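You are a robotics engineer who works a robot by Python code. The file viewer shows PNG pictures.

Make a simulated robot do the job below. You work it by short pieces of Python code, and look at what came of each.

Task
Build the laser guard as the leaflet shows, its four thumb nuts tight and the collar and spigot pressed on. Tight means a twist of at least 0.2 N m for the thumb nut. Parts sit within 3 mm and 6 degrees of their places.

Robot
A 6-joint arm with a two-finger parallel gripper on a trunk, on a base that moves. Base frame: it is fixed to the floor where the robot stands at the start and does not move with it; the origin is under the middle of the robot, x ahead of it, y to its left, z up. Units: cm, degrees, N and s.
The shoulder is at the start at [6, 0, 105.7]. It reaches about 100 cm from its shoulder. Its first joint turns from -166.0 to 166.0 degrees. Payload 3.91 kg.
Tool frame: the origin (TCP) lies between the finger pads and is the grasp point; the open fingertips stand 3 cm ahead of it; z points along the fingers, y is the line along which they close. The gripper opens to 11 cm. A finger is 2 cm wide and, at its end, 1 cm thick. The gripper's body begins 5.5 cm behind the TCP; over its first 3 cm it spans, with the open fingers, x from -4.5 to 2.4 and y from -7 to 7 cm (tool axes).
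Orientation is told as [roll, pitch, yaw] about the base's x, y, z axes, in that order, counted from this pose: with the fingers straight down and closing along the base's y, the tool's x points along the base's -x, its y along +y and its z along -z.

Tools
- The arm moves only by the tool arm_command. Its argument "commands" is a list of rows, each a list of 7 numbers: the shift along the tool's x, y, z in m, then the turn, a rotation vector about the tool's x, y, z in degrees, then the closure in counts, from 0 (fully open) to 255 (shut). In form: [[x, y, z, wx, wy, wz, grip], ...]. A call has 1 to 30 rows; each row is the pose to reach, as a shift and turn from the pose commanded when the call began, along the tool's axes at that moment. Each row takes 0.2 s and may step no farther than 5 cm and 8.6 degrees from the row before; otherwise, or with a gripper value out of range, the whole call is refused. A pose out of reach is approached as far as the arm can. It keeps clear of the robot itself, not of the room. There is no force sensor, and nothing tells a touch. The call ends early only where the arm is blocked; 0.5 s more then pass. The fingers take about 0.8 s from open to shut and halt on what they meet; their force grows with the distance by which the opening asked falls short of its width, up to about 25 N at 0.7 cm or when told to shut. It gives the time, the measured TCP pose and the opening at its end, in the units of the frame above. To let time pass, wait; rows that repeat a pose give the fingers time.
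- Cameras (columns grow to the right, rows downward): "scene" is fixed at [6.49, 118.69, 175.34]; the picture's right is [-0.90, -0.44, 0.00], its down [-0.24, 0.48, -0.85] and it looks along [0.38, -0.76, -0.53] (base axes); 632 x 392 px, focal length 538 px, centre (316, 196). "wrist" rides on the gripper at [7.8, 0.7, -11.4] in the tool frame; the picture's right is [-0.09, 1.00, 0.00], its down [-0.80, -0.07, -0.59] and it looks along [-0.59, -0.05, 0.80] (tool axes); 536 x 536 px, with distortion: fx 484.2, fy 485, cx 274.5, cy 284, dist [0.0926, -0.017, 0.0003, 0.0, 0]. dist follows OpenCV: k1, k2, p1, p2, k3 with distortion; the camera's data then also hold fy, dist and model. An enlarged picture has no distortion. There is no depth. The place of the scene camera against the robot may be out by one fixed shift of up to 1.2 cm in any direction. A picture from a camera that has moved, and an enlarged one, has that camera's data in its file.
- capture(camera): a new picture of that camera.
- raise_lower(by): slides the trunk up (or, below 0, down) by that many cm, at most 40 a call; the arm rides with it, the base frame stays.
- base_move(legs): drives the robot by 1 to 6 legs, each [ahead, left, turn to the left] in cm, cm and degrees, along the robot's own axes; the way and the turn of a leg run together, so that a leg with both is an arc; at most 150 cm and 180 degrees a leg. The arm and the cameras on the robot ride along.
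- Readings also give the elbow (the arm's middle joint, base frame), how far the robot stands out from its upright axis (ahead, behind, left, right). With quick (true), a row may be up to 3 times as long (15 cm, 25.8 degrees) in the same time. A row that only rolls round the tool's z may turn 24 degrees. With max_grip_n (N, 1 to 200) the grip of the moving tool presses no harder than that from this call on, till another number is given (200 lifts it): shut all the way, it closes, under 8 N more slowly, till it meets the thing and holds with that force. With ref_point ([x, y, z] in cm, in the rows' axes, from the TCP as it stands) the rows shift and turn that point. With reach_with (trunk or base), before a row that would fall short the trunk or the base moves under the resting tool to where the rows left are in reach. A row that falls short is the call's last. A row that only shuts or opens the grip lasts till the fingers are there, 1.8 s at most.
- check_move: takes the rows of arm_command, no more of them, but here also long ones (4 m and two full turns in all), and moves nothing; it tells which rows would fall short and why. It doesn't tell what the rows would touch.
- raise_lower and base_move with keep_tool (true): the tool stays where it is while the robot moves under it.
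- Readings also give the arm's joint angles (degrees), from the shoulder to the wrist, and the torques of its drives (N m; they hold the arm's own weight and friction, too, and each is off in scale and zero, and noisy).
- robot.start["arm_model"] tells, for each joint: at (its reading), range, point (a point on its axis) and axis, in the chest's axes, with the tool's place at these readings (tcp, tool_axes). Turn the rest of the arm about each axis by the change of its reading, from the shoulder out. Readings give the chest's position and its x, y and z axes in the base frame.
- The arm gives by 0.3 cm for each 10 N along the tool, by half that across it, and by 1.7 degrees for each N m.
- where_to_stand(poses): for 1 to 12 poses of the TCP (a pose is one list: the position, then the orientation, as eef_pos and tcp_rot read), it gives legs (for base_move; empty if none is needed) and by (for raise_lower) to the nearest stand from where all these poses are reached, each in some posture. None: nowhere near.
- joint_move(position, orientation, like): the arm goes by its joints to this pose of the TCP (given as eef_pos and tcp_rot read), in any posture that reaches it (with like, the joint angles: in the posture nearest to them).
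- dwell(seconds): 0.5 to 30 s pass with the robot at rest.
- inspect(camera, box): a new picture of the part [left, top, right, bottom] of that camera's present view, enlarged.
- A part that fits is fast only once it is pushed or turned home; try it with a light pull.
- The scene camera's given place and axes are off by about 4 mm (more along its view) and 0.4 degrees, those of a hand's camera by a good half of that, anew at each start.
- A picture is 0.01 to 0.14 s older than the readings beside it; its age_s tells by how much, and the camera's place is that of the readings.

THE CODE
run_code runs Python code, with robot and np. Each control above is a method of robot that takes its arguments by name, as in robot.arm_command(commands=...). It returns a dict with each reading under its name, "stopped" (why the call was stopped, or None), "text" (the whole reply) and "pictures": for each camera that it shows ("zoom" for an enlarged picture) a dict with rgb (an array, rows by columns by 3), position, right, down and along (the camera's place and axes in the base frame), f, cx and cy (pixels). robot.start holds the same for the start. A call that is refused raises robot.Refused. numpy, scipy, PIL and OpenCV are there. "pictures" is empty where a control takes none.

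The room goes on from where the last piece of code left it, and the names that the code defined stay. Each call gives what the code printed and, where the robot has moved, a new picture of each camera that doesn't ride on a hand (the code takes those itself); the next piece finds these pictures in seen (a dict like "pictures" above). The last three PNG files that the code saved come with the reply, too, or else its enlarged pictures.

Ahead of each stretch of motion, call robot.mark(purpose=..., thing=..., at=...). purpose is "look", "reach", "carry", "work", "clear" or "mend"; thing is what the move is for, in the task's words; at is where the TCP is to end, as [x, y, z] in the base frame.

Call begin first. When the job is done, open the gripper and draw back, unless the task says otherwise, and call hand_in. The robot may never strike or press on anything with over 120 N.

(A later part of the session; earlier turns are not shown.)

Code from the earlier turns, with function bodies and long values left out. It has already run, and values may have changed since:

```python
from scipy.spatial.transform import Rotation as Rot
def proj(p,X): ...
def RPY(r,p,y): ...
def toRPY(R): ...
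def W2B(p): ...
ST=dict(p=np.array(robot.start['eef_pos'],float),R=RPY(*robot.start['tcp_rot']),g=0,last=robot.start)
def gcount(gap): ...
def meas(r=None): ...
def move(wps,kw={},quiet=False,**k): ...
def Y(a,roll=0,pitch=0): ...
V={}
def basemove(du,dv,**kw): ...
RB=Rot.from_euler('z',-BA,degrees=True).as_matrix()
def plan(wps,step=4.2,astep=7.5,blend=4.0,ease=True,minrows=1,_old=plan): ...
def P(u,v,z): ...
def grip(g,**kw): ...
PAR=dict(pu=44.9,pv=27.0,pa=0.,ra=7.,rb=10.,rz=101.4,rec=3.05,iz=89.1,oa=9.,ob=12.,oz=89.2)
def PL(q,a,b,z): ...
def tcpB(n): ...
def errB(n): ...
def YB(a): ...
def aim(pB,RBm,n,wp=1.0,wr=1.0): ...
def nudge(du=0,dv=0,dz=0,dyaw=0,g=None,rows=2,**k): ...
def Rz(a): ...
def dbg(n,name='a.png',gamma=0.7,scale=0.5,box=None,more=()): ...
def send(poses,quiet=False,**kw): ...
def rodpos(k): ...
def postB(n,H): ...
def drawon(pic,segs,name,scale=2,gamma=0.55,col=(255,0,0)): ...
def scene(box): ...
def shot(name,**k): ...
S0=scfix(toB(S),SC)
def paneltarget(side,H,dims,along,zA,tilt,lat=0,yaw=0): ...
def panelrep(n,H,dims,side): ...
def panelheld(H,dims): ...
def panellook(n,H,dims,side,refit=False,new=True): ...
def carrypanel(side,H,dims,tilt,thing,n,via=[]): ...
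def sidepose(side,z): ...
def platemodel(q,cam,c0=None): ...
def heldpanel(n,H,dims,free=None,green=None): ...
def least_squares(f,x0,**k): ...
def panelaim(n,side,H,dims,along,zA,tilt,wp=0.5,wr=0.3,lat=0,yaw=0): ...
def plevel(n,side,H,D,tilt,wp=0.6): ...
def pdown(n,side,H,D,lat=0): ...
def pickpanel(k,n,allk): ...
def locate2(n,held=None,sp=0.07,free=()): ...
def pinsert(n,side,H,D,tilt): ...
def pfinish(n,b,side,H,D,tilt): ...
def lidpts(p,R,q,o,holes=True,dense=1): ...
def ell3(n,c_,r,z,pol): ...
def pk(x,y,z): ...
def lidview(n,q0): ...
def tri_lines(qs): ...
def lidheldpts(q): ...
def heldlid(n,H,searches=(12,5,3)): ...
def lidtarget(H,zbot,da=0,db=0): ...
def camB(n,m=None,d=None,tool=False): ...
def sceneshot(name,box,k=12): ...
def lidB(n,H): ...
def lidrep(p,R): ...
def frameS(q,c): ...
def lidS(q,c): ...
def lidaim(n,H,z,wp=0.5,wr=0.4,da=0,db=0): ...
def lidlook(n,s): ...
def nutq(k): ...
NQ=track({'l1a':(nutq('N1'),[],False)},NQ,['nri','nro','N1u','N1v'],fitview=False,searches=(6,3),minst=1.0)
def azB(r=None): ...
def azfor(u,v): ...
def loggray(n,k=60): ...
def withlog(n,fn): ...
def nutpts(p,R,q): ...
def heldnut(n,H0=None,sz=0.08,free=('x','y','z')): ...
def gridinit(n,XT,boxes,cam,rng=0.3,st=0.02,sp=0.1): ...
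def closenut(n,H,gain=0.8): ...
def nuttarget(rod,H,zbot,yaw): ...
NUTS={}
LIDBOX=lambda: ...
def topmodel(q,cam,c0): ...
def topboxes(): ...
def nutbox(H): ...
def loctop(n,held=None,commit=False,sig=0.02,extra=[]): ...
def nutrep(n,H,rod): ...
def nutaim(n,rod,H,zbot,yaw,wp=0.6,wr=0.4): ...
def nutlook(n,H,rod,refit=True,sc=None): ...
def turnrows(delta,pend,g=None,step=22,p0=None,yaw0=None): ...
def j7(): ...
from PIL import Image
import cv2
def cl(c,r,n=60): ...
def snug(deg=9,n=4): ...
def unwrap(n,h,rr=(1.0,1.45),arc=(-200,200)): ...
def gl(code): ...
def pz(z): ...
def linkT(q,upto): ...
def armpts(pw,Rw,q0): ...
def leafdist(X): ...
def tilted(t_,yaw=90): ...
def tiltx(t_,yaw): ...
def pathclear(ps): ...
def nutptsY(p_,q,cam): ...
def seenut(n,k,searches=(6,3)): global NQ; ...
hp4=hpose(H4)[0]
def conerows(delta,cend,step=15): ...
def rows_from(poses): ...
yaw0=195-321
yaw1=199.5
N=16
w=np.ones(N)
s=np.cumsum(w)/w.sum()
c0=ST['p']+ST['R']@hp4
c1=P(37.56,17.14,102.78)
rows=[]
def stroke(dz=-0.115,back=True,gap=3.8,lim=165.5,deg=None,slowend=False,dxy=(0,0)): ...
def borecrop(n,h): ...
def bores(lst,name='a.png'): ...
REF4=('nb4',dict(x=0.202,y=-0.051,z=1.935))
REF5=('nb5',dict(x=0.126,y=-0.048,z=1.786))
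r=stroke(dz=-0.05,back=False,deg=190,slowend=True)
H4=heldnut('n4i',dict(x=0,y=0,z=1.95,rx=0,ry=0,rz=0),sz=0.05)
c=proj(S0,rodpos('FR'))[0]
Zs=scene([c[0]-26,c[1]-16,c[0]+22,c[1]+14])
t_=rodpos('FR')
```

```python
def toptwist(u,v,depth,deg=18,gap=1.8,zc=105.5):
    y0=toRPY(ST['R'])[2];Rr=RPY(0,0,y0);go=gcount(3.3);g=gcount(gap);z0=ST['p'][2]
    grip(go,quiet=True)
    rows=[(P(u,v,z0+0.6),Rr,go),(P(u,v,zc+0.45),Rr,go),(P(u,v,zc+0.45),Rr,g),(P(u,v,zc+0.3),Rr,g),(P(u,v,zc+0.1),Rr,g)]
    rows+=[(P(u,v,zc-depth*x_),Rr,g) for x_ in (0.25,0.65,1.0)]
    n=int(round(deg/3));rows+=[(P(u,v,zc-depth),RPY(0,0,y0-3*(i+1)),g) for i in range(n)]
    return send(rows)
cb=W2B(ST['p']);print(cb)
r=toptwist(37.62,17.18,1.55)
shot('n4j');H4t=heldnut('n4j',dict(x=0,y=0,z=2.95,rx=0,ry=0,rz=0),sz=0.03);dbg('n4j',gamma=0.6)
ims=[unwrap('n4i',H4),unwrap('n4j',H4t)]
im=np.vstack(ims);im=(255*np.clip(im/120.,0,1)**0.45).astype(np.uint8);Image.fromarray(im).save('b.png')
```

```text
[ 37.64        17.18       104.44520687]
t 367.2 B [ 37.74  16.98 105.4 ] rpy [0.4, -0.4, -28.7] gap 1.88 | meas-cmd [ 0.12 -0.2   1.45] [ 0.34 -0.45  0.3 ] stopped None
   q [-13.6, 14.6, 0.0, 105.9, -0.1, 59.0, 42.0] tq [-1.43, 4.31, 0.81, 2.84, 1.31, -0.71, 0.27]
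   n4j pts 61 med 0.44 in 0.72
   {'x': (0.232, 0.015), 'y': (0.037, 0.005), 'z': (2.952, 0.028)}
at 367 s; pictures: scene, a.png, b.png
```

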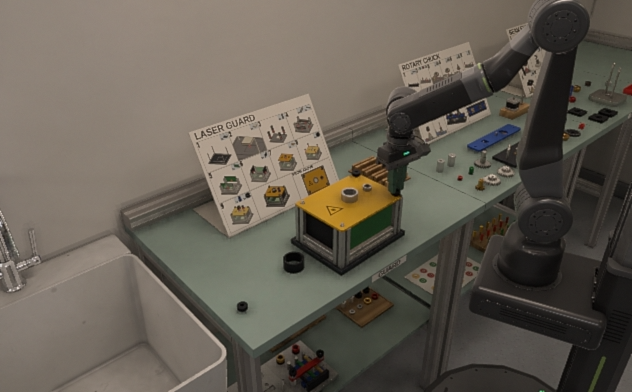

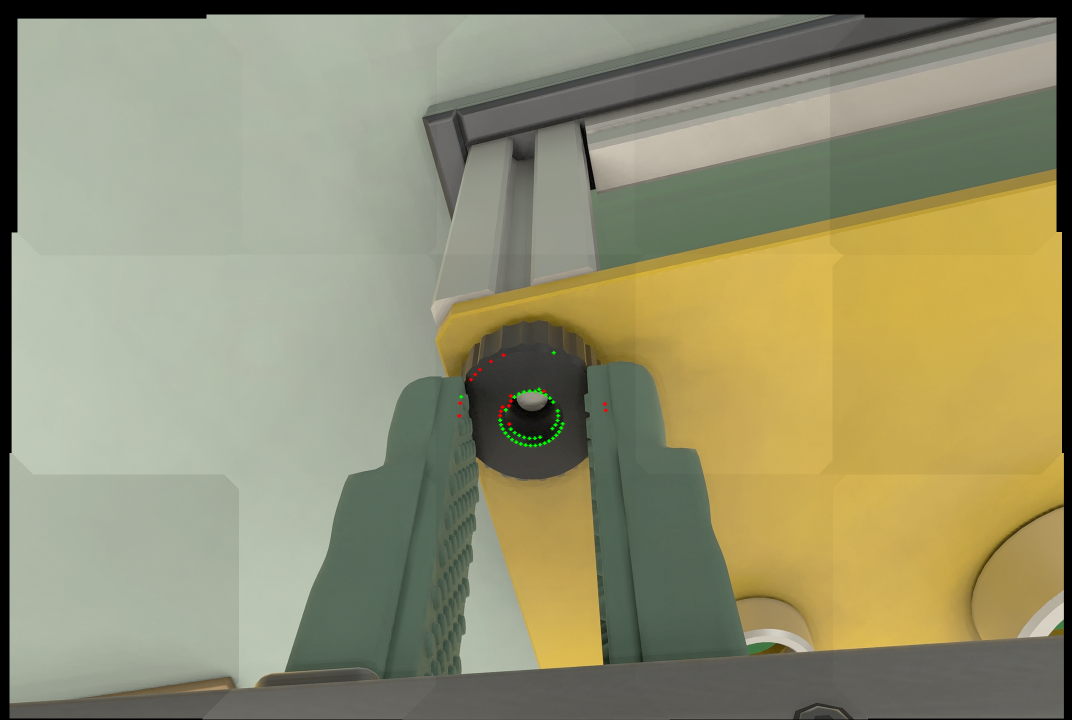

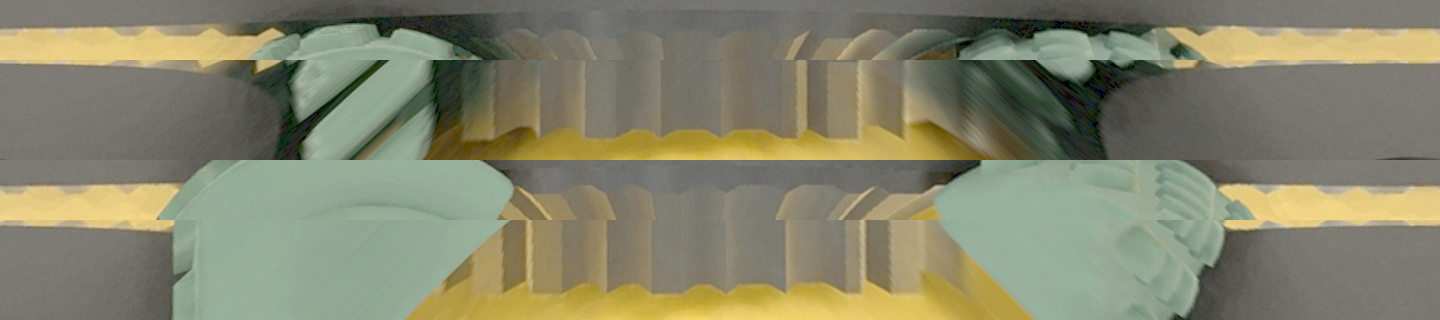

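```python
y0=toRPY(ST['R'])[2];g=ST['g'];p0=ST['p'].copy();d_=P(-0.08,0.05,-0.65)
rows=[(p0+d_*x_,RPY(0,0,y0),g) for x_ in (0.5,1)]+[(p0+d_,RPY(0,0,y0-3*(i+1)),g) for i in range(5)]
r=send(rows)
shot('n4k');H4u=heldnut('n4k',H4t,sz=0.03)
ims=[unwrap('n4i',H4),unwrap('n4j',H4t),unwrap('n4k',H4u)]
im=np.vstack(ims);im=(255*np.clip(im/120.,0,1)**0.45).astype(np.uint8);Image.fromarray(im).save('b.png')
```

```text
STOPPED time: 369.1
eef_pos: [41.46, 2.24, 105.58]
tcp_rot: [0.2, -0.9, -41.8]
finger_gap: 1.86
joint angles: [-14.0, 14.2, 0.0, 106.1, -0.6, 59.0, 55.8]
joint torques: [-0.69, -4.6, 0.62, -4.59, -0.46, 0.16, 0.06]
elbow: [11.82, 1.93, 148.44]
joints allow a turn about the tool's z of: [110.0, -220.0]
trunk travel left (down, up): [-47.2, 6.8]
robot x, y, heading: [0.32, 0.55, -0.3]
stands out: [46.6, 28.0, 28.0, 28.0]
chest position: [0.3, 0.6, 105.59]
chest axes: [[1.0, -0.0038, -0.0003], [0.0038, 1.0, -0.0001], [0.0003, 0.0001, 1.0]]
stopped in row 7: the arm was blocked; the commanded pose is now the measured one
t 369.1 B [ 37.78  17.21 105.58] rpy [0.2, -0.9, -41.8] gap 1.86 | meas-cmd [ 0.24 -0.02  2.28] [-0.14 -0.91  2.2 ] stopped stopped in row 7: the arm was blocked; the commanded pose is now the measured one
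   q [-14.0, 14.2, 0.0, 106.1, -0.6, 59.0, 55.8] tq [-0.69, -4.6, 0.62, -4.59, -0.46, 0.16, 0.06]
Traceback (most recent call last):
  File "code172", line 3, in <module>
    r=send(rows)
  File "code36", line 4, in send
    prev=(ST['p'].copy(),ST['R'].copy());r=_send0(poses,quiet=quiet,**kw);LOG[-1]['path']=[prev]+[(p,R) for p,R,g in poses];return r
                                           ~~~~~~^^^^^^^^^^^^^^^^^^^^^^^^
  File "code11", line 45, in send
    print('STOPPED',r['text']);report(r);ST['p'],ST['R']=meas(r);raise RuntimeError('stopped')
                                                                 ^^^^^^^^^^^^^^^^^^^^^^^^^^^^^
RuntimeError: stopped
at 369 s; pictures: scene
```

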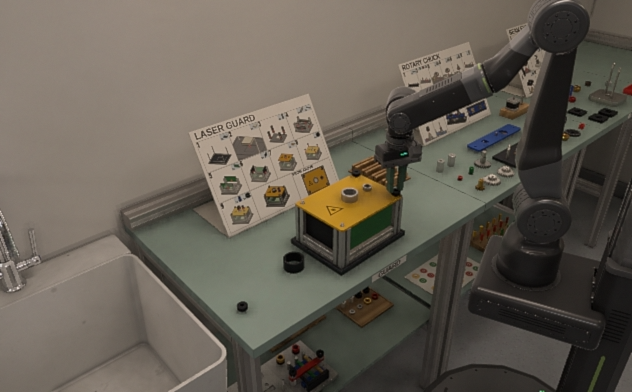

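```python
shot('n4k');H4u=heldnut('n4k',dict(H4t,x=0.3,y=0),sz=0.03);m=[V['n4k']['dbg']];NUTS['FR']=1
loctop('n4k',nutbox(H4u));dbg('n4k',gamma=0.6,more=m);print(errB('n4k')[0])
ims=[unwrap('n4i',H4),unwrap('n4j',H4t),unwrap('n4k',H4u)]
im=np.vstack(ims);im=(255*np.clip(im/120.,0,1)**0.45).astype(np.uint8);Image.fromarray(im).save('b.png')
print([toRPY(RB.T@tcpB(n)[1])[2] for n in ('n4i','n4j','n4k')])
```

```text
n4k pts 44 med 0.94 in 0.55
   {'x': (0.285, 0.015), 'y': (-0.256, 0.006), 'z': (2.952, 0.029)}
   n4k pts 55 med 0.07 in 0.98 d [-0.034  0.107  0.015  0.003 -0.001  0.013] +- [0.021 0.021 0.014]
   {'lda': (0.056, 0.019), 'ldb': (0.01, 0.019), 'la': (0.036, 0.055)}
[ 0.03405801  0.1504102  -0.0528418 ]
[np.float64(-10.52630237099309), np.float64(-28.606428047200918), np.float64(-41.64775037590989)]
at 369 s; pictures: a.png, b.png
```

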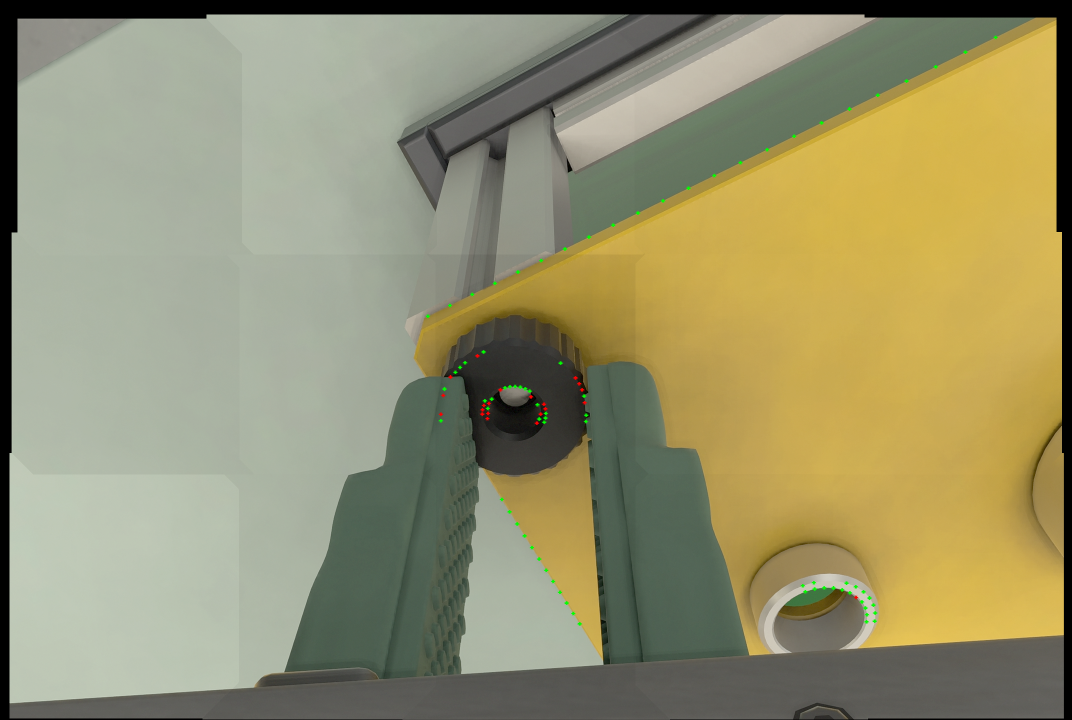

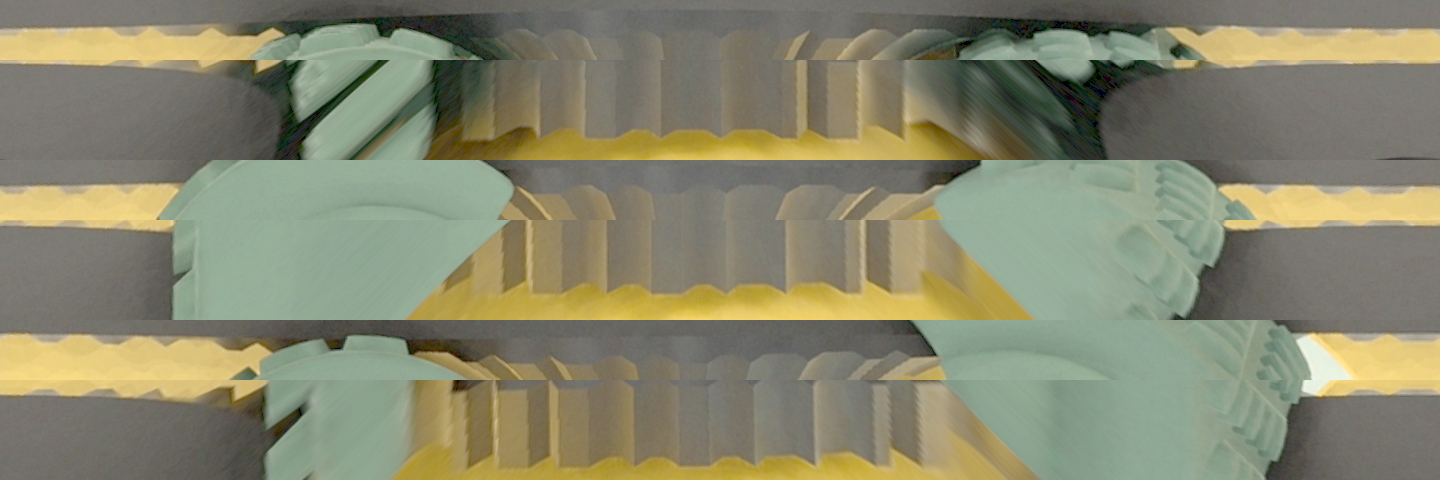

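```python
robot.mark(purpose='clear',thing='thumb nut',at=P(37.7,17.3,109.3).tolist())
r=move([(P(37.7,17.3,109.3),Y(10),gcount(4.2))],step=1.5,astep=12,kw=dict(quick=True))
robot.mark(purpose='reach',thing='thumb nut',at=P(NQ['N1u'],NQ['N1v'],91.3).tolist())
E1=meas(r)[0]-ST['p']
r=basemove(0,25)
print(W2B(ST['p']),toRPY(ST['R']),azfor(NQ['N1u'],NQ['N1v']),azfor(*rodpos('FL')[:2]),azfor(*rodpos('BL')[:2]))
```

```text
t 370.5 B [ 37.76  17.39 109.18] rpy [0.0, 0.0, -11.6] gap 4.17 | meas-cmd [ 0.06  0.09 -0.12] [-0.   0.  -0.2] stopped None
   q [-13.9, 11.5, 0.0, 102.3, 0.0, 66.2, 25.2] tq [-1.23, -5.12, 0.57, -6.03, -0.74, 0.01, 0.09]
time: 372.6
eef_pos: [50.45, 25.5, 109.27]
tcp_rot: [0.0, 0.0, -11.6]
finger_gap: 4.17
joint angles: [-13.9, 11.5, 0.0, 102.3, 0.0, 66.2, 25.3]
joint torques: [-0.96, -5.44, 0.56, -6.04, -0.72, 0.05, 0.02]
elbow: [18.7, 24.62, 148.87]
trunk travel left (down, up): [-47.2, 6.8]
robot x, y, heading: [9.24, 23.88, -0.3]
stands out: [45.9, 28.0, 28.0, 28.0]
chest position: [9.3, 23.7, 105.73]
chest axes: [[1.0, -0.004, -0.0004], [0.004, 1.0, -0.0003], [0.0004, 0.0003, 1.0]]
base at [-0.11030187 25.60507437]
[ 37.66740791  42.14995707 109.27      ] [  0.    0.  -11.6] 51.903459054887215 27.549927617203302 19.6713284324693
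at 373 s; pictures: scene
```

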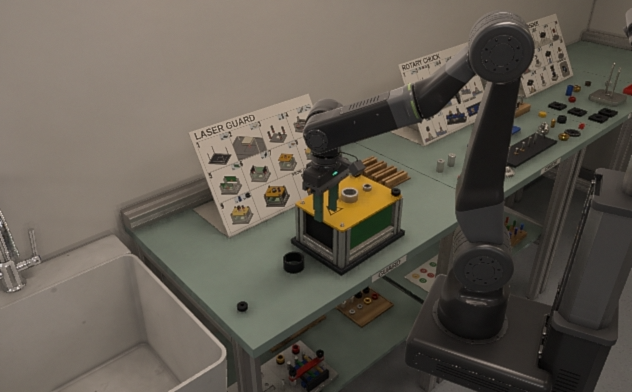

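```python
wps=[(P(40.5,57,106),Y(75),None),(P(NQ['N1u'],NQ['N1v'],97.5),Y(105),None)]
r=move(wps,blend=6,astep=13,kw=dict(quick=True));shot('n1a');seenut('n1a','N1');print(errB('n1a')[0])
```

```text
t 375.7 B [42.08 64.09 97.68] rpy [-0.1, -0.1, 83.6] gap 4.17 | meas-cmd [ 0.01 -0.    0.18] [ 0.12 -0.07 -0.  ] stopped None
   q [-31.1, 39.6, 0.0, 83.4, -0.1, 56.9, -52.5] tq [-1.0, -13.01, 0.59, -5.52, -0.71, 0.12, 0.04]
   n1a pts 98 med 0.55 in 0.95
   {'N1u': (42.007, 0.007), 'N1v': (64.134, 0.006)}
[-0.02615999 -0.01226475  0.19894966]
at 376 s; pictures: scene, a.png
```

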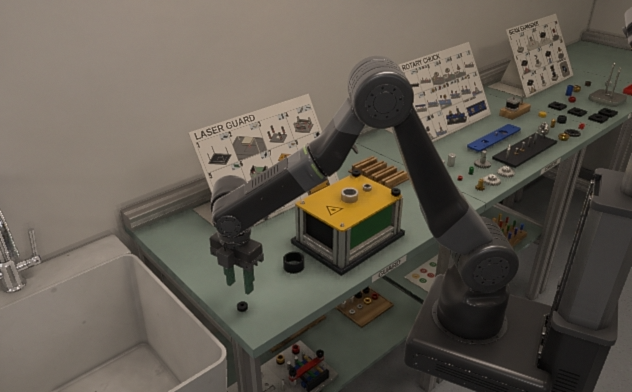

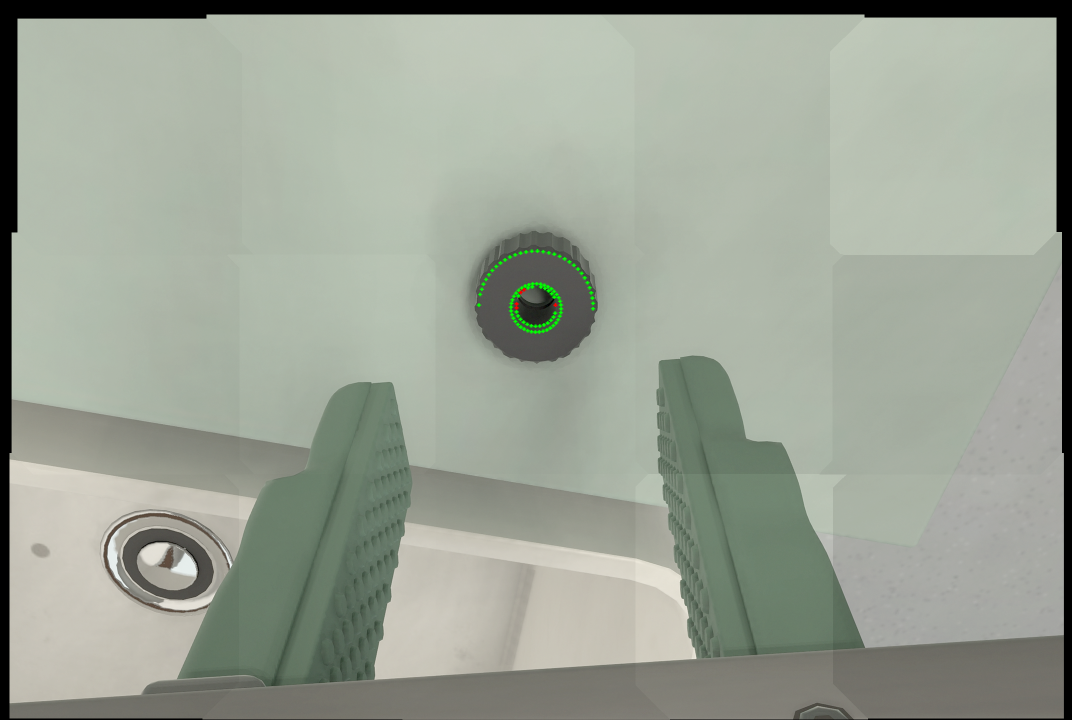

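```python
p_,R_=aim([NQ['N1u'],NQ['N1v'],91.35],YB(105),'n1a',wp=0.5,wr=0.4)
r=move([(p_,R_,None)],step=2.4);shot('n1b');print(errB('n1b')[0])
H1=heldnut('n1b',dict(x=0,y=0,z=2.05,rx=0,ry=0,rz=0));dbg('n1b',gamma=0.6)
```

```text
t 376.9 B [42.21 64.13 91.2 ] rpy [-0.1, 0.0, 83.6] gap 4.17 | meas-cmd [ 0.19 -0.01 -0.05] [ 0.04 -0.1  -0.05] stopped None
   q [-31.1, 45.8, 0.0, 85.5, -0.1, 48.6, -52.5] tq [-1.39, -14.09, 0.69, -4.6, -0.64, 0.03, 0.07]
[ 0.13330504 -0.08390527  0.01572656]
   n1b pts 96 med 0.47 in 0.98
   {'x': (0.001, 0.03), 'y': (0.143, 0.005), 'z': (1.946, 0.053)}
at 377 s; pictures: scene, a.png
```

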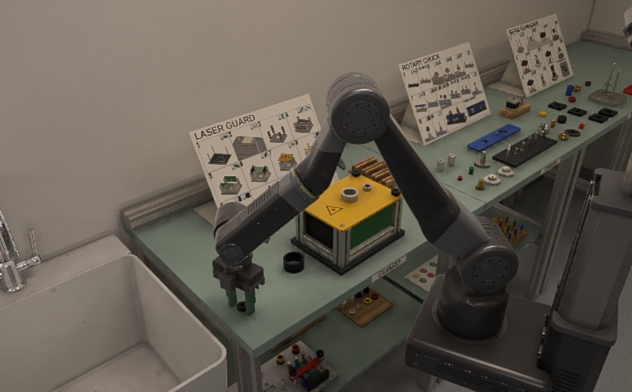

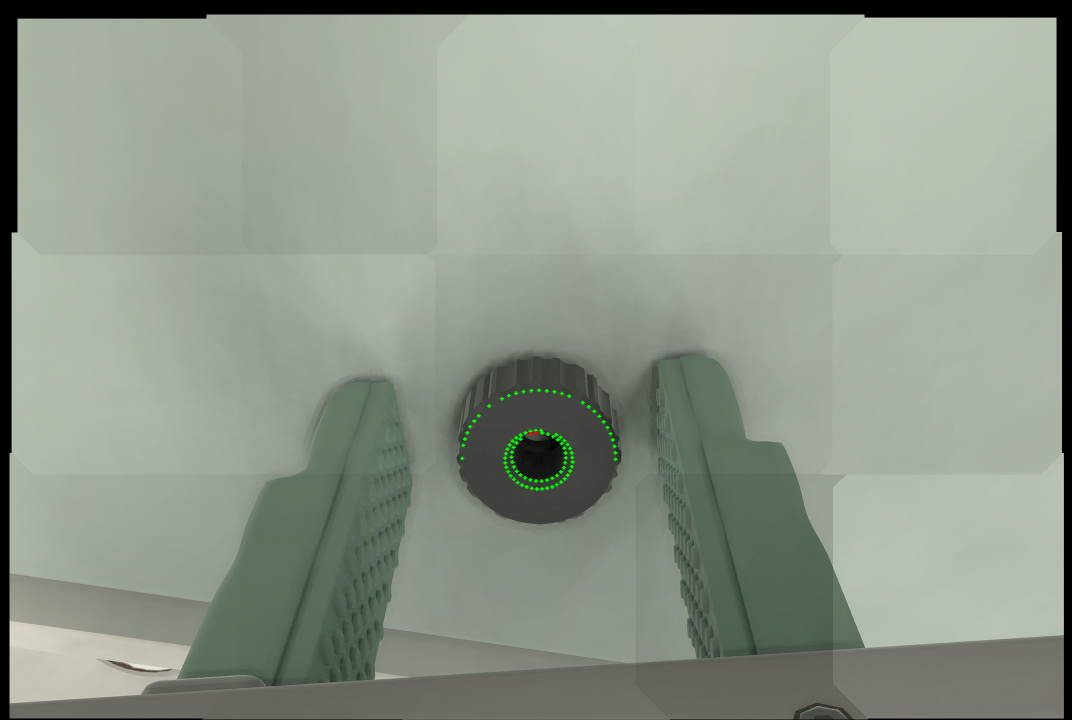

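```python
r=grip(255);assert 2.3<r['finger_gap']<2.8
H1['y']=0.0;yF=azfor(*rodpos('FL')[:2])+165
pt,Rt=nuttarget('FL',H1,103.0,yF)
robot.mark(purpose='carry',thing='thumb nut',at=(RB.T@nuttarget('FL',H1,101.4,yF)[0]).tolist())
wps=[(ST['p']+[0,0,8],None,None),(P(38.8,46,108.8),Y(yF-20),None),(P(pt[0],pt[1]+0.8,108.4),RB.T@Rt,None),(RB.T@pt,None,None)]
ps=plan(wps,blend=5,astep=12);print([tuple(np.round(RB@p_,1).tolist()) for p_,_,_ in ps])
r=send(ps,quick=True);H1,f_=nutlook('n1c',H1,'FL',sc=True)
```

```text
t 377.8 B [42.35 64.2  91.16] rpy [0.1, 0.2, 83.5] gap 2.47 | meas-cmd [ 0.34  0.06 -0.09] [-0.21  0.04 -0.15] stopped None
   q [-31.1, 45.9, 0.0, 85.2, -0.1, 49.0, -52.5] tq [-1.17, -14.36, 0.65, -4.66, -0.67, 0.0, 0.1]
[(42.0, 64.1, 93.4), (42.0, 64.0, 97.2), (41.7, 62.3, 100.0), (41.2, 59.5, 101.7), (40.7, 56.5, 103.3), (40.1, 53.6, 104.8), (39.6, 50.6, 106.4), (39.1, 47.6, 107.8), (38.5, 44.2, 108.6), (37.7, 40.4, 108.5), (37.3, 37.7, 107.7), (37.3, 37.2, 106.4)]
t 381.4 B [ 37.34  37.05 106.39] rpy [0.1, 0.3, 171.2] gap 2.47 | meas-cmd [ 0.07 -0.13 -0.06] [-0.03 -0.31  0.08] stopped None
   q [-6.7, 11.1, 0.0, 108.2, -0.2, 60.6, -164.6] tq [-0.85, -4.74, 0.54, -6.17, -0.7, -0.06, 0.03]
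   n1c pts 89 med 0.56 in 0.87
   {'x': (-0.01, 0.018), 'y': (-0.014, 0.005), 'z': (1.897, 0.035)}
   n1c pts 95 med 0.28 in 0.85 d [ 0.048  0.033 -0.091  0.002  0.023  0.013] +- [0.021 0.021 0.012]
   {'lda': (0.05, 0.019), 'ldb': (0.016, 0.019), 'la': (0.027, 0.055)}
   nut foot - rod tip [ 0.186 -0.191  1.264] top z 104.398 tilt [-0.22  0.05]
   err [ 0.186 -0.199 -0.151]
at 381 s; pictures: scene, a.png, b.png
```

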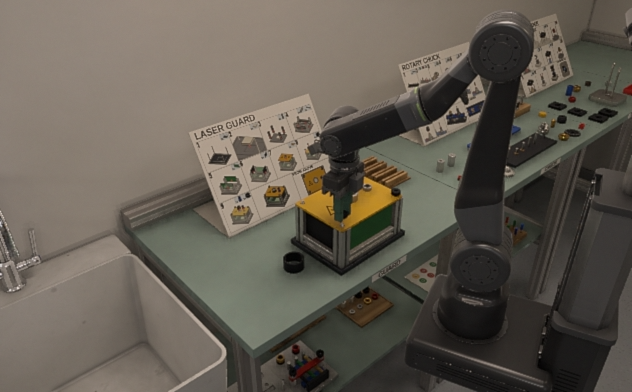

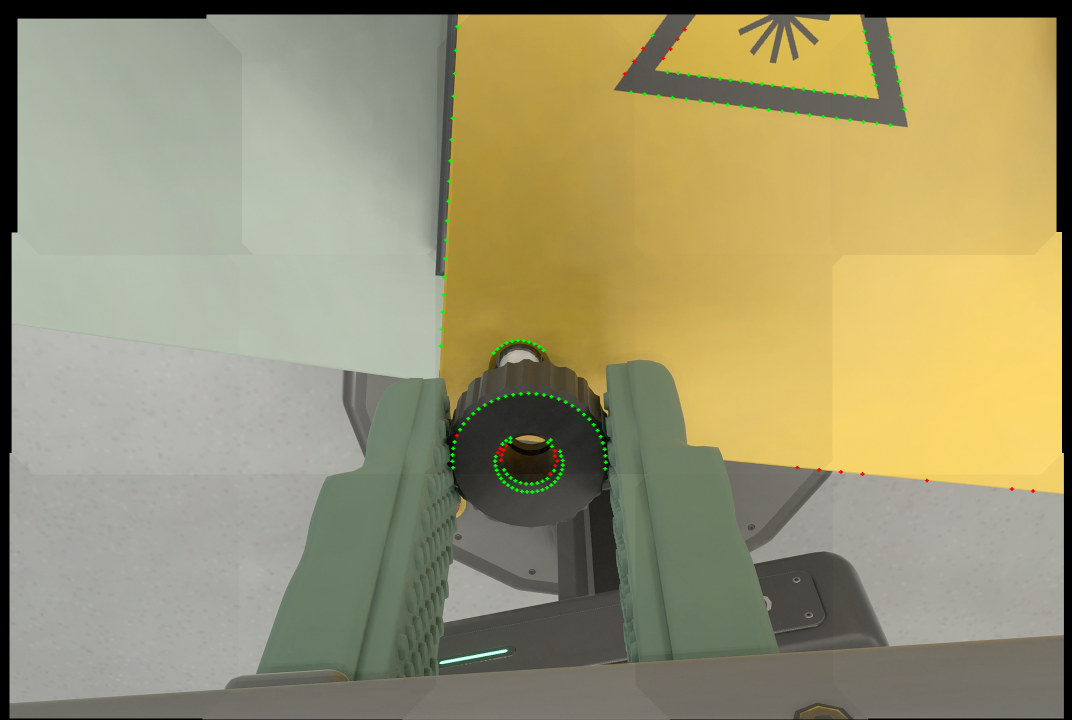

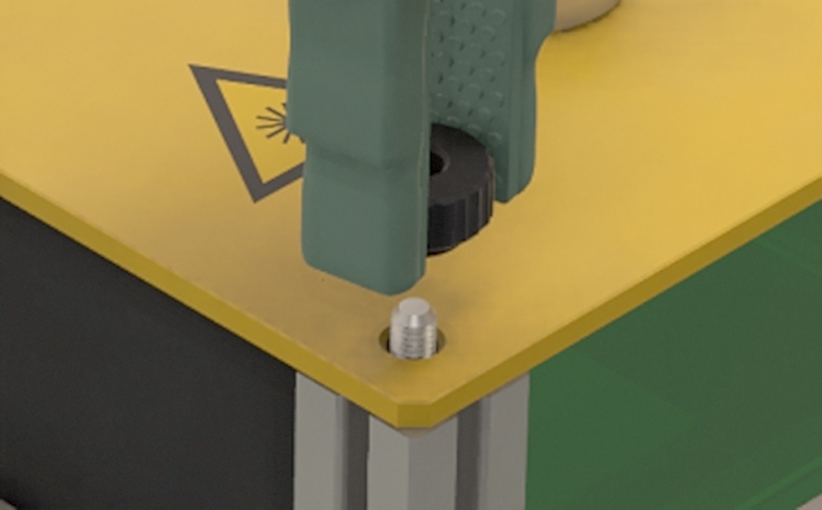

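```python
r=move([nutaim('n1c','FL',H1,101.85,yF,wp=0.8)],step=0.8);H1,f_=nutlook('n1d',H1,'FL',sc=True)
```

```text
t 382.3 B [ 37.14  37.14 105.08] rpy [0.1, 0.3, 171.2] gap 2.47 | meas-cmd [ 0.01 -0.18 -0.29] [-0.05 -0.4   0.13] stopped None
   q [-7.3, 12.1, 0.0, 109.3, -0.2, 58.4, -164.0] tq [-0.83, -4.8, 0.25, -5.97, -0.65, 0.01, 0.02]
   n1d pts 82 med 0.38 in 0.91
   {'x': (0.003, 0.018), 'y': (-0.011, 0.005), 'z': (1.873, 0.033)}
   n1d pts 76 med 0.13 in 0.89 d [ 0.04   0.104 -0.091  0.001  0.003 -0.   ] +- [0.021 0.02  0.012]
   {'lda': (0.05, 0.019), 'ldb': (0.011, 0.019), 'la': (0.072, 0.057)}
   nut foot - rod tip [0.002 0.083 0.066] top z 103.2 tilt [-0.23  0.08]
   err [ 0.123 -0.071 -0.295]
at 382 s; pictures: scene, a.png, b.png
```

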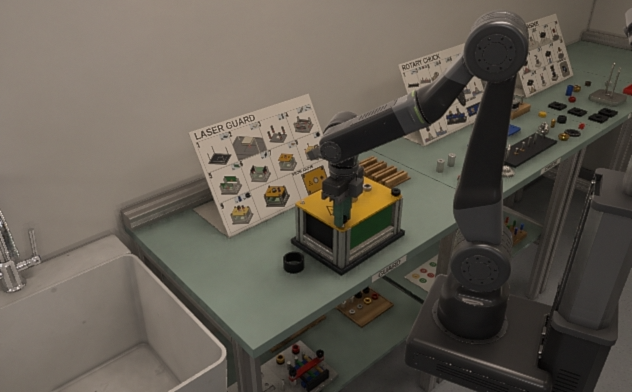

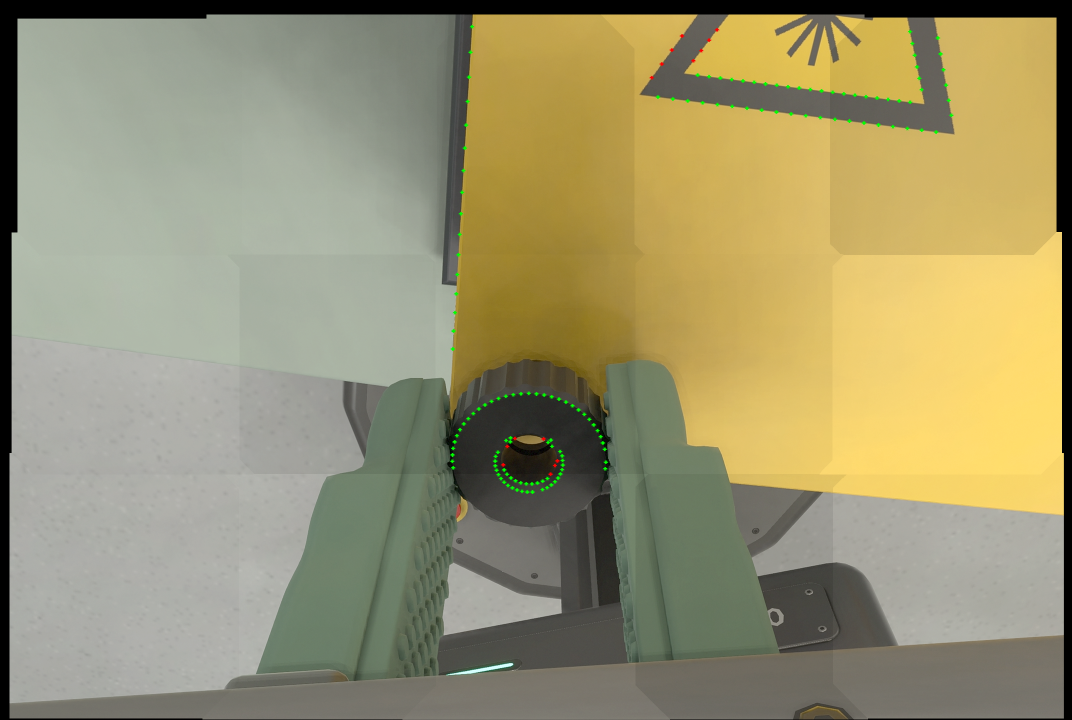

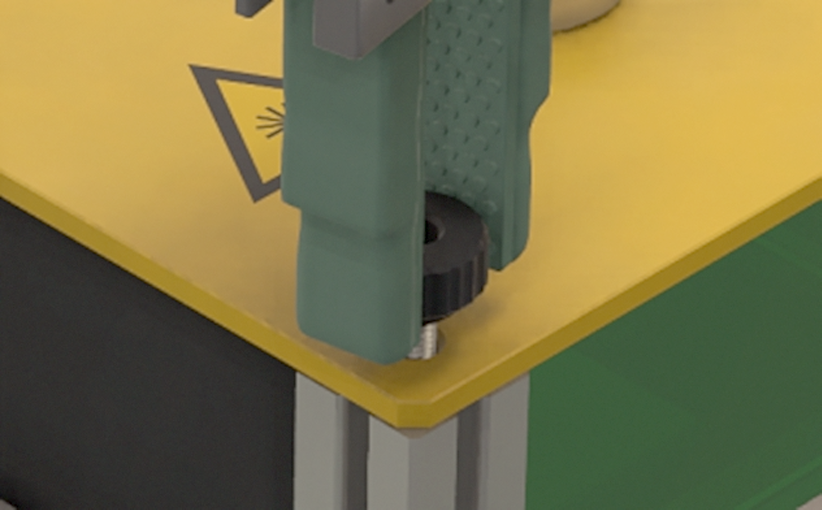

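```python
robot.mark(purpose='work',thing='thumb nut',at=(ST['p']+[0,0,-1.1]).tolist())
r=nudge(dv=-0.06,dz=-0.65,rows=3);H1,f_=nutlook('n1e',H1,'FL')
assert np.hypot(f_[0],f_[1])<0.2 and f_[2]<-0.12
r=send(turnrows(-(165.5-j7()),ST['p']+[0,0,-0.115]),quick=True);H1,f_=nutlook('n1f',H1,'FL',sc=True)
```

```text
t 383.1 B [ 37.13  37.08 104.78] rpy [0.0, 0.3, 171.2] gap 2.48 | meas-cmd [ 0.   -0.18  0.06] [ 0.05 -0.38  0.13] stopped None
   q [-7.1, 12.7, 0.0, 109.6, -0.1, 57.5, -164.3] tq [-0.65, -4.11, 0.73, -4.9, -0.95, -0.05, 0.09]
   n1e pts 85 med 0.37 in 0.86
   {'x': (-0.036, 0.018), 'y': (-0.009, 0.005), 'z': (1.832, 0.035)}
   n1e pts 80 med 0.12 in 0.88 d [ 0.157  0.097 -0.072 -0.    -0.002  0.016] +- [0.021 0.02  0.011]
   {'lda': (0.041, 0.019), 'ldb': (0.011, 0.019), 'la': (0.054, 0.057)}
   nut foot - rod tip [ 0.091  0.046 -0.265] top z 102.869 tilt [-0.21  0.01]
   err [ 0.251 -0.042 -0.017]
t 386.8 B [ 37.19  37.22 104.59] rpy [-0.1, -0.2, -158.6] gap 2.47 | meas-cmd [ 0.07 -0.04 -0.01] [-0.06  0.21  0.13] stopped None
   q [-7.2, 12.9, 0.0, 109.6, 0.0, 57.6, 165.6] tq [-1.92, -4.48, 0.53, -5.21, -0.37, -0.16, 0.06]
   n1f pts 91 med 0.28 in 0.95
   {'x': (-0.047, 0.018), 'y': (-0.004, 0.004), 'z': (1.842, 0.031)}
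   n1f pts 125 med 0.17 in 0.84 d [ 0.15   0.06  -0.037 -0.004  0.002  0.033] +- [0.021 0.021 0.017]
   {'lda': (0.041, 0.019), 'ldb': (0.014, 0.019), 'la': (0.005, 0.057)}
   nut foot - rod tip [ 0.055  0.063 -0.398] top z 102.736 tilt [0.13 0.04]
   err [ 0.236  0.006 -0.024]
at 387 s; pictures: scene, a.png, b.png
```

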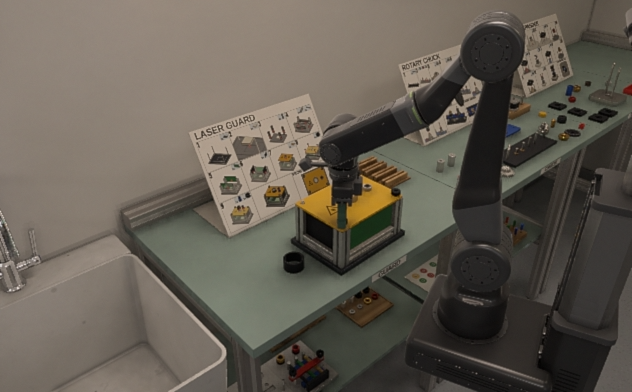

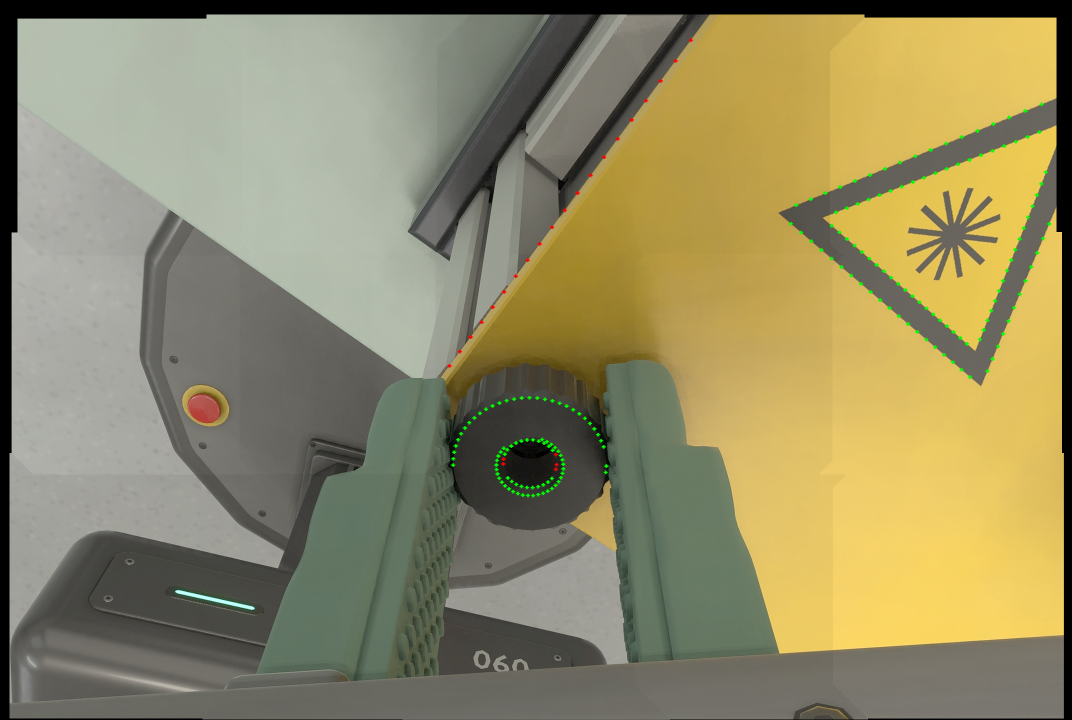

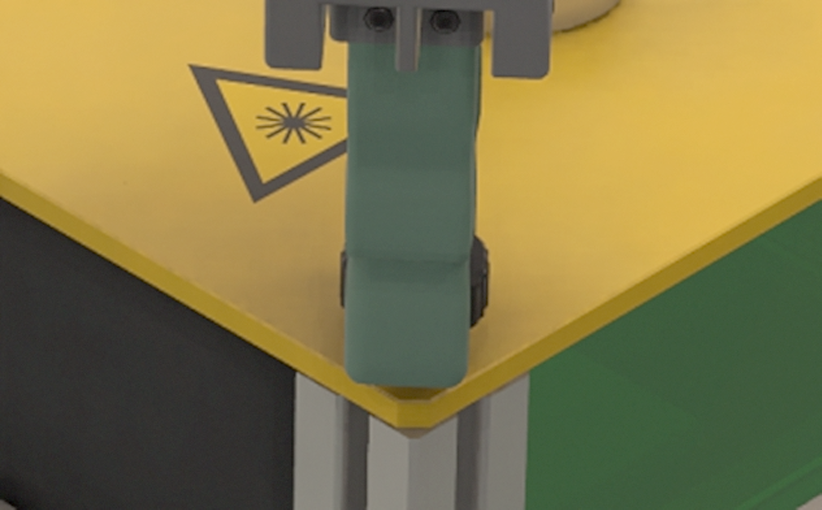

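```python
grip(gcount(3.8),quiet=True)
send(turnrows(j7()+165.5,ST['p']+P(0.03,-0.03,0.27)),quick=True)
r=stroke()
if r['joint torques'][6]<0.15: r=stroke()
if r['joint torques'][6]<0.15: r=stroke(slowend=True)
shot('n1h');H1=heldnut('n1h',dict(x=0,y=0,z=2.0,rx=0,ry=0,rz=0),sz=0.1);print(postB('n1h',H1)[0],W2B(ST['p']))
bores([REF4,REF5,('n1h',H1)])
```

```text
t 391.2 B [ 37.23  37.21 104.81] rpy [-0.1, 0.3, 173.1] gap 3.79 | meas-cmd [ 0.07 -0.02 -0.06] [ 0.17 -0.27  0.33] stopped None
   q [-7.1, 12.6, 0.0, 109.4, 0.1, 57.8, -166.3] tq [-0.91, -5.31, 0.67, -5.4, -0.64, -0.03, 0.09]
t 395.5 B [ 37.37  37.22 104.74] rpy [-0.2, 0.1, -158.2] gap 2.51 | meas-cmd [ 0.21 -0.01 -0.02] [0.21 0.06 0.23] stopped None
   q [-7.0, 12.6, 0.0, 109.5, 0.2, 57.7, 165.0] tq [-1.15, -4.58, 0.7, -4.51, -0.71, 0.04, -0.01]
t 404.5 B [ 37.2   37.12 104.52] rpy [-0.2, -0.1, -159.0] gap 2.45 | meas-cmd [ 0.04 -0.11 -0.12] [ 0.08  0.21 -0.07] stopped None
   q [-7.1, 13.1, 0.0, 109.6, 0.1, 57.4, 166.0] tq [-0.9, -5.8, 0.53, -6.93, -0.66, -0.07, 0.04]
t 413.7 B [ 37.27  37.25 104.51] rpy [-0.2, 0.1, -158.2] gap 2.46 | meas-cmd [ 0.11  0.02 -0.02] [0.21 0.06 0.23] stopped None
   q [-7.1, 12.9, 0.0, 109.8, 0.2, 57.1, 165.0] tq [-1.51, -4.99, 0.65, -4.72, -0.37, 0.63, 0.06]
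   n1h pts 92 med 0.38 in 0.84
   {'x': (-0.089, 0.025), 'y': (0.002, 0.004), 'z': (2.019, 0.044)}
[ 37.29570711  37.20462373 102.47734535] [ 37.15690933  37.23095244 104.52818174]
at 418 s; pictures: scene, a.png
```

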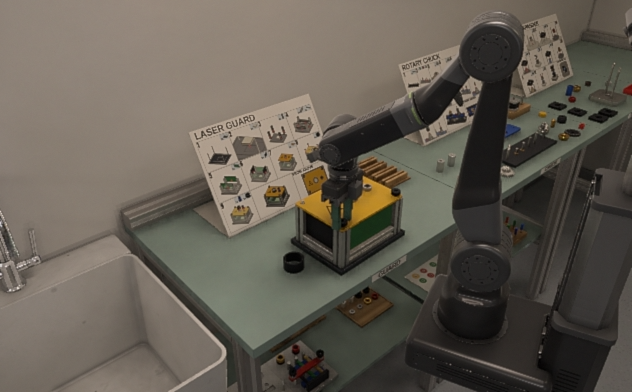

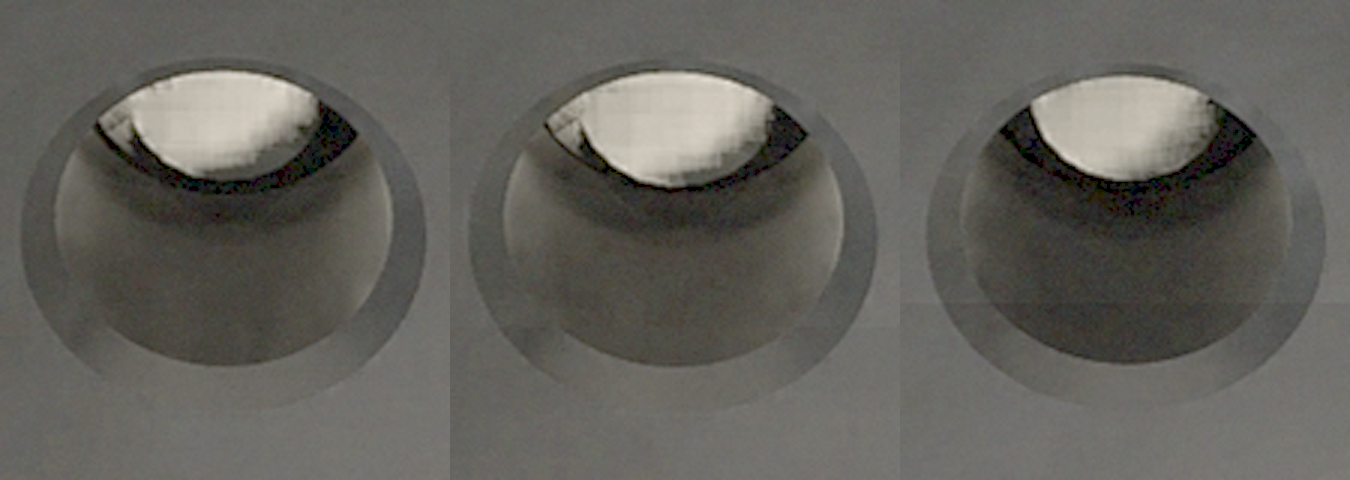

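```python
r=stroke(dz=-0.05,back=False,deg=175,slowend=True)
shot('n1i');H1=heldnut('n1i',dict(x=0,y=0,z=2.0,rx=0,ry=0,rz=0),sz=0.05);bores([REF4,REF5,('n1i',H1)])
if r['joint torques'][6]>=0.15:
    r=toptwist(37.03,37.2,1.68,deg=21,gap=1.7)
    shot('n1j');H1t=heldnut('n1j',dict(x=0,y=0,z=2.95,rx=0,ry=0,rz=0),sz=0.03);dbg('n1j',gamma=0.6)
    im=np.vstack([unwrap('n1i',H1),unwrap('n1j',H1t)]);Image.fromarray((255*np.clip(im/120.,0,1)**0.45).astype(np.uint8)).save('b.png')
    print([toRPY(RB.T@tcpB(n)[1])[2] for n in ('n1i','n1j')])
```

```text
t 421.5 B [ 37.3   37.25 104.43] rpy [-0.1, 0.0, -2.7] gap 2.45 | meas-cmd [ 0.14  0.02 -0.05] [-0.09 -0.03  0.13] stopped None
   q [-7.2, 13.1, 0.0, 109.9, -0.2, 57.0, 9.8] tq [-1.9, -5.05, 0.54, -5.88, -0.34, 0.05, 0.17]
   n1i pts 91 med 0.33 in 0.88
   {'x': (0.071, 0.017), 'y': (0.001, 0.004), 'z': (1.968, 0.03)}
t 426.3 B [ 37.25  37.13 105.77] rpy [0.1, -0.6, -22.8] gap 1.67 | meas-cmd [ 0.22 -0.07  1.95] [ 0.08 -0.6   1.03] stopped None
   q [-7.2, 12.0, 0.0, 109.0, -0.2, 58.6, 30.0] tq [-2.37, 5.1, 0.58, 3.85, 1.77, -0.32, 0.19]
   n1j pts 60 med 0.53 in 0.7
   {'x': (0.104, 0.016), 'y': (0.003, 0.005), 'z': (2.952, 0.029)}
[np.float64(-2.679659433548894), np.float64(-22.8628680151128)]
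at 426 s; pictures: scene, a.png, b.png
```

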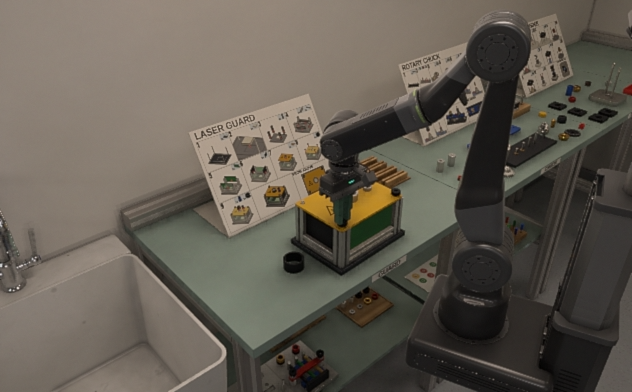

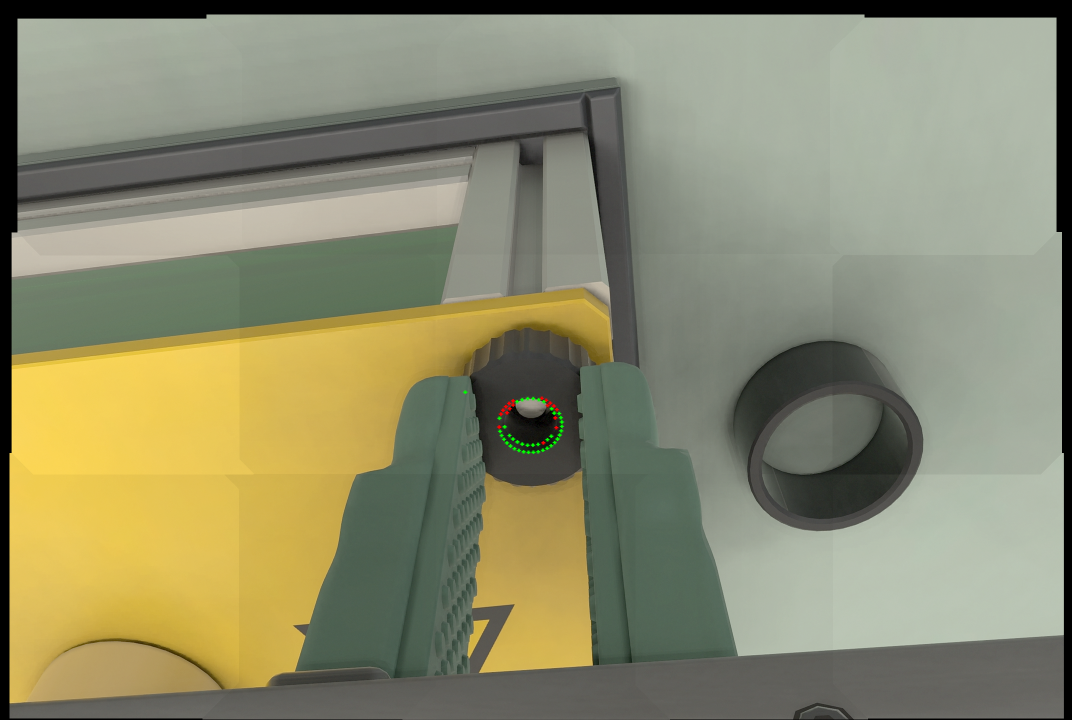

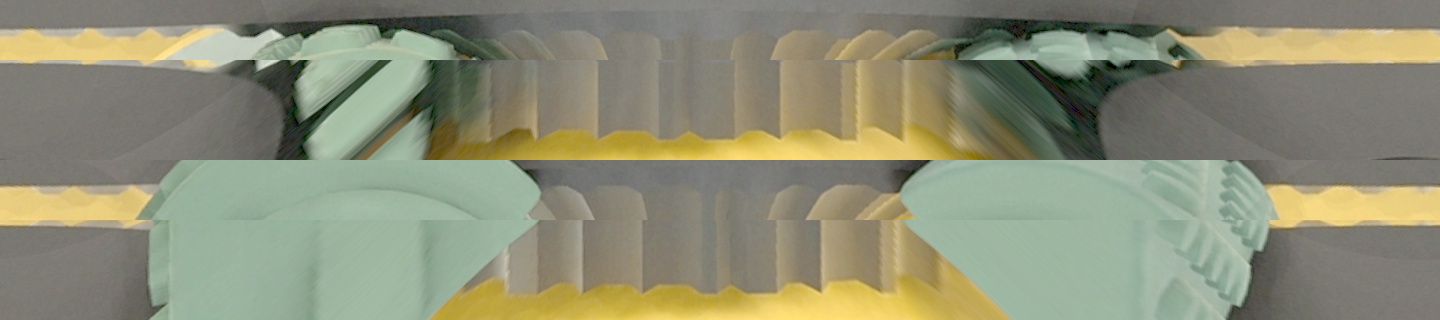

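```python
def moretwist(dz,deg=15,du=0,dv=0):
    y0=toRPY(ST['R'])[2];g=ST['g'];p0=ST['p'].copy();d_=P(du,dv,-dz);n=int(round(deg/3))
    return send([(p0+d_*min(1,(i+1)/2),RPY(0,0,y0-3*(i+1)),g) for i in range(n)])
r=moretwist(0.35,18,du=-0.05)
shot('n1k');H1u=heldnut('n1k',H1t,sz=0.03);dbg('n1k',gamma=0.6)
im=np.vstack([unwrap('n1i',H1),unwrap('n1j',H1t),unwrap('n1k',H1u)]);Image.fromarray((255*np.clip(im/120.,0,1)**0.45).astype(np.uint8)).save('b.png')
print([toRPY(RB.T@tcpB(n)[1])[2] for n in ('n1i','n1j','n1k')])
```

```text
t 427.8 B [ 37.29  37.18 105.63] rpy [0.3, -0.9, -41.0] gap 1.75 | meas-cmd [ 0.31 -0.02  2.16] [-0.03 -0.95  0.83] stopped None
   q [-7.4, 12.0, 0.0, 109.1, -0.7, 58.3, 48.6] tq [-2.35, 7.29, 0.72, 7.56, 2.57, 0.69, 0.26]
   n1k pts 63 med 0.44 in 0.76
   {'x': (0.238, 0.015), 'y': (-0.023, 0.005), 'z': (2.956, 0.029)}
[np.float64(-2.679659433548894), np.float64(-22.8628680151128), np.float64(-41.03121554510226)]
at 428 s; pictures: scene, a.png, b.png
```

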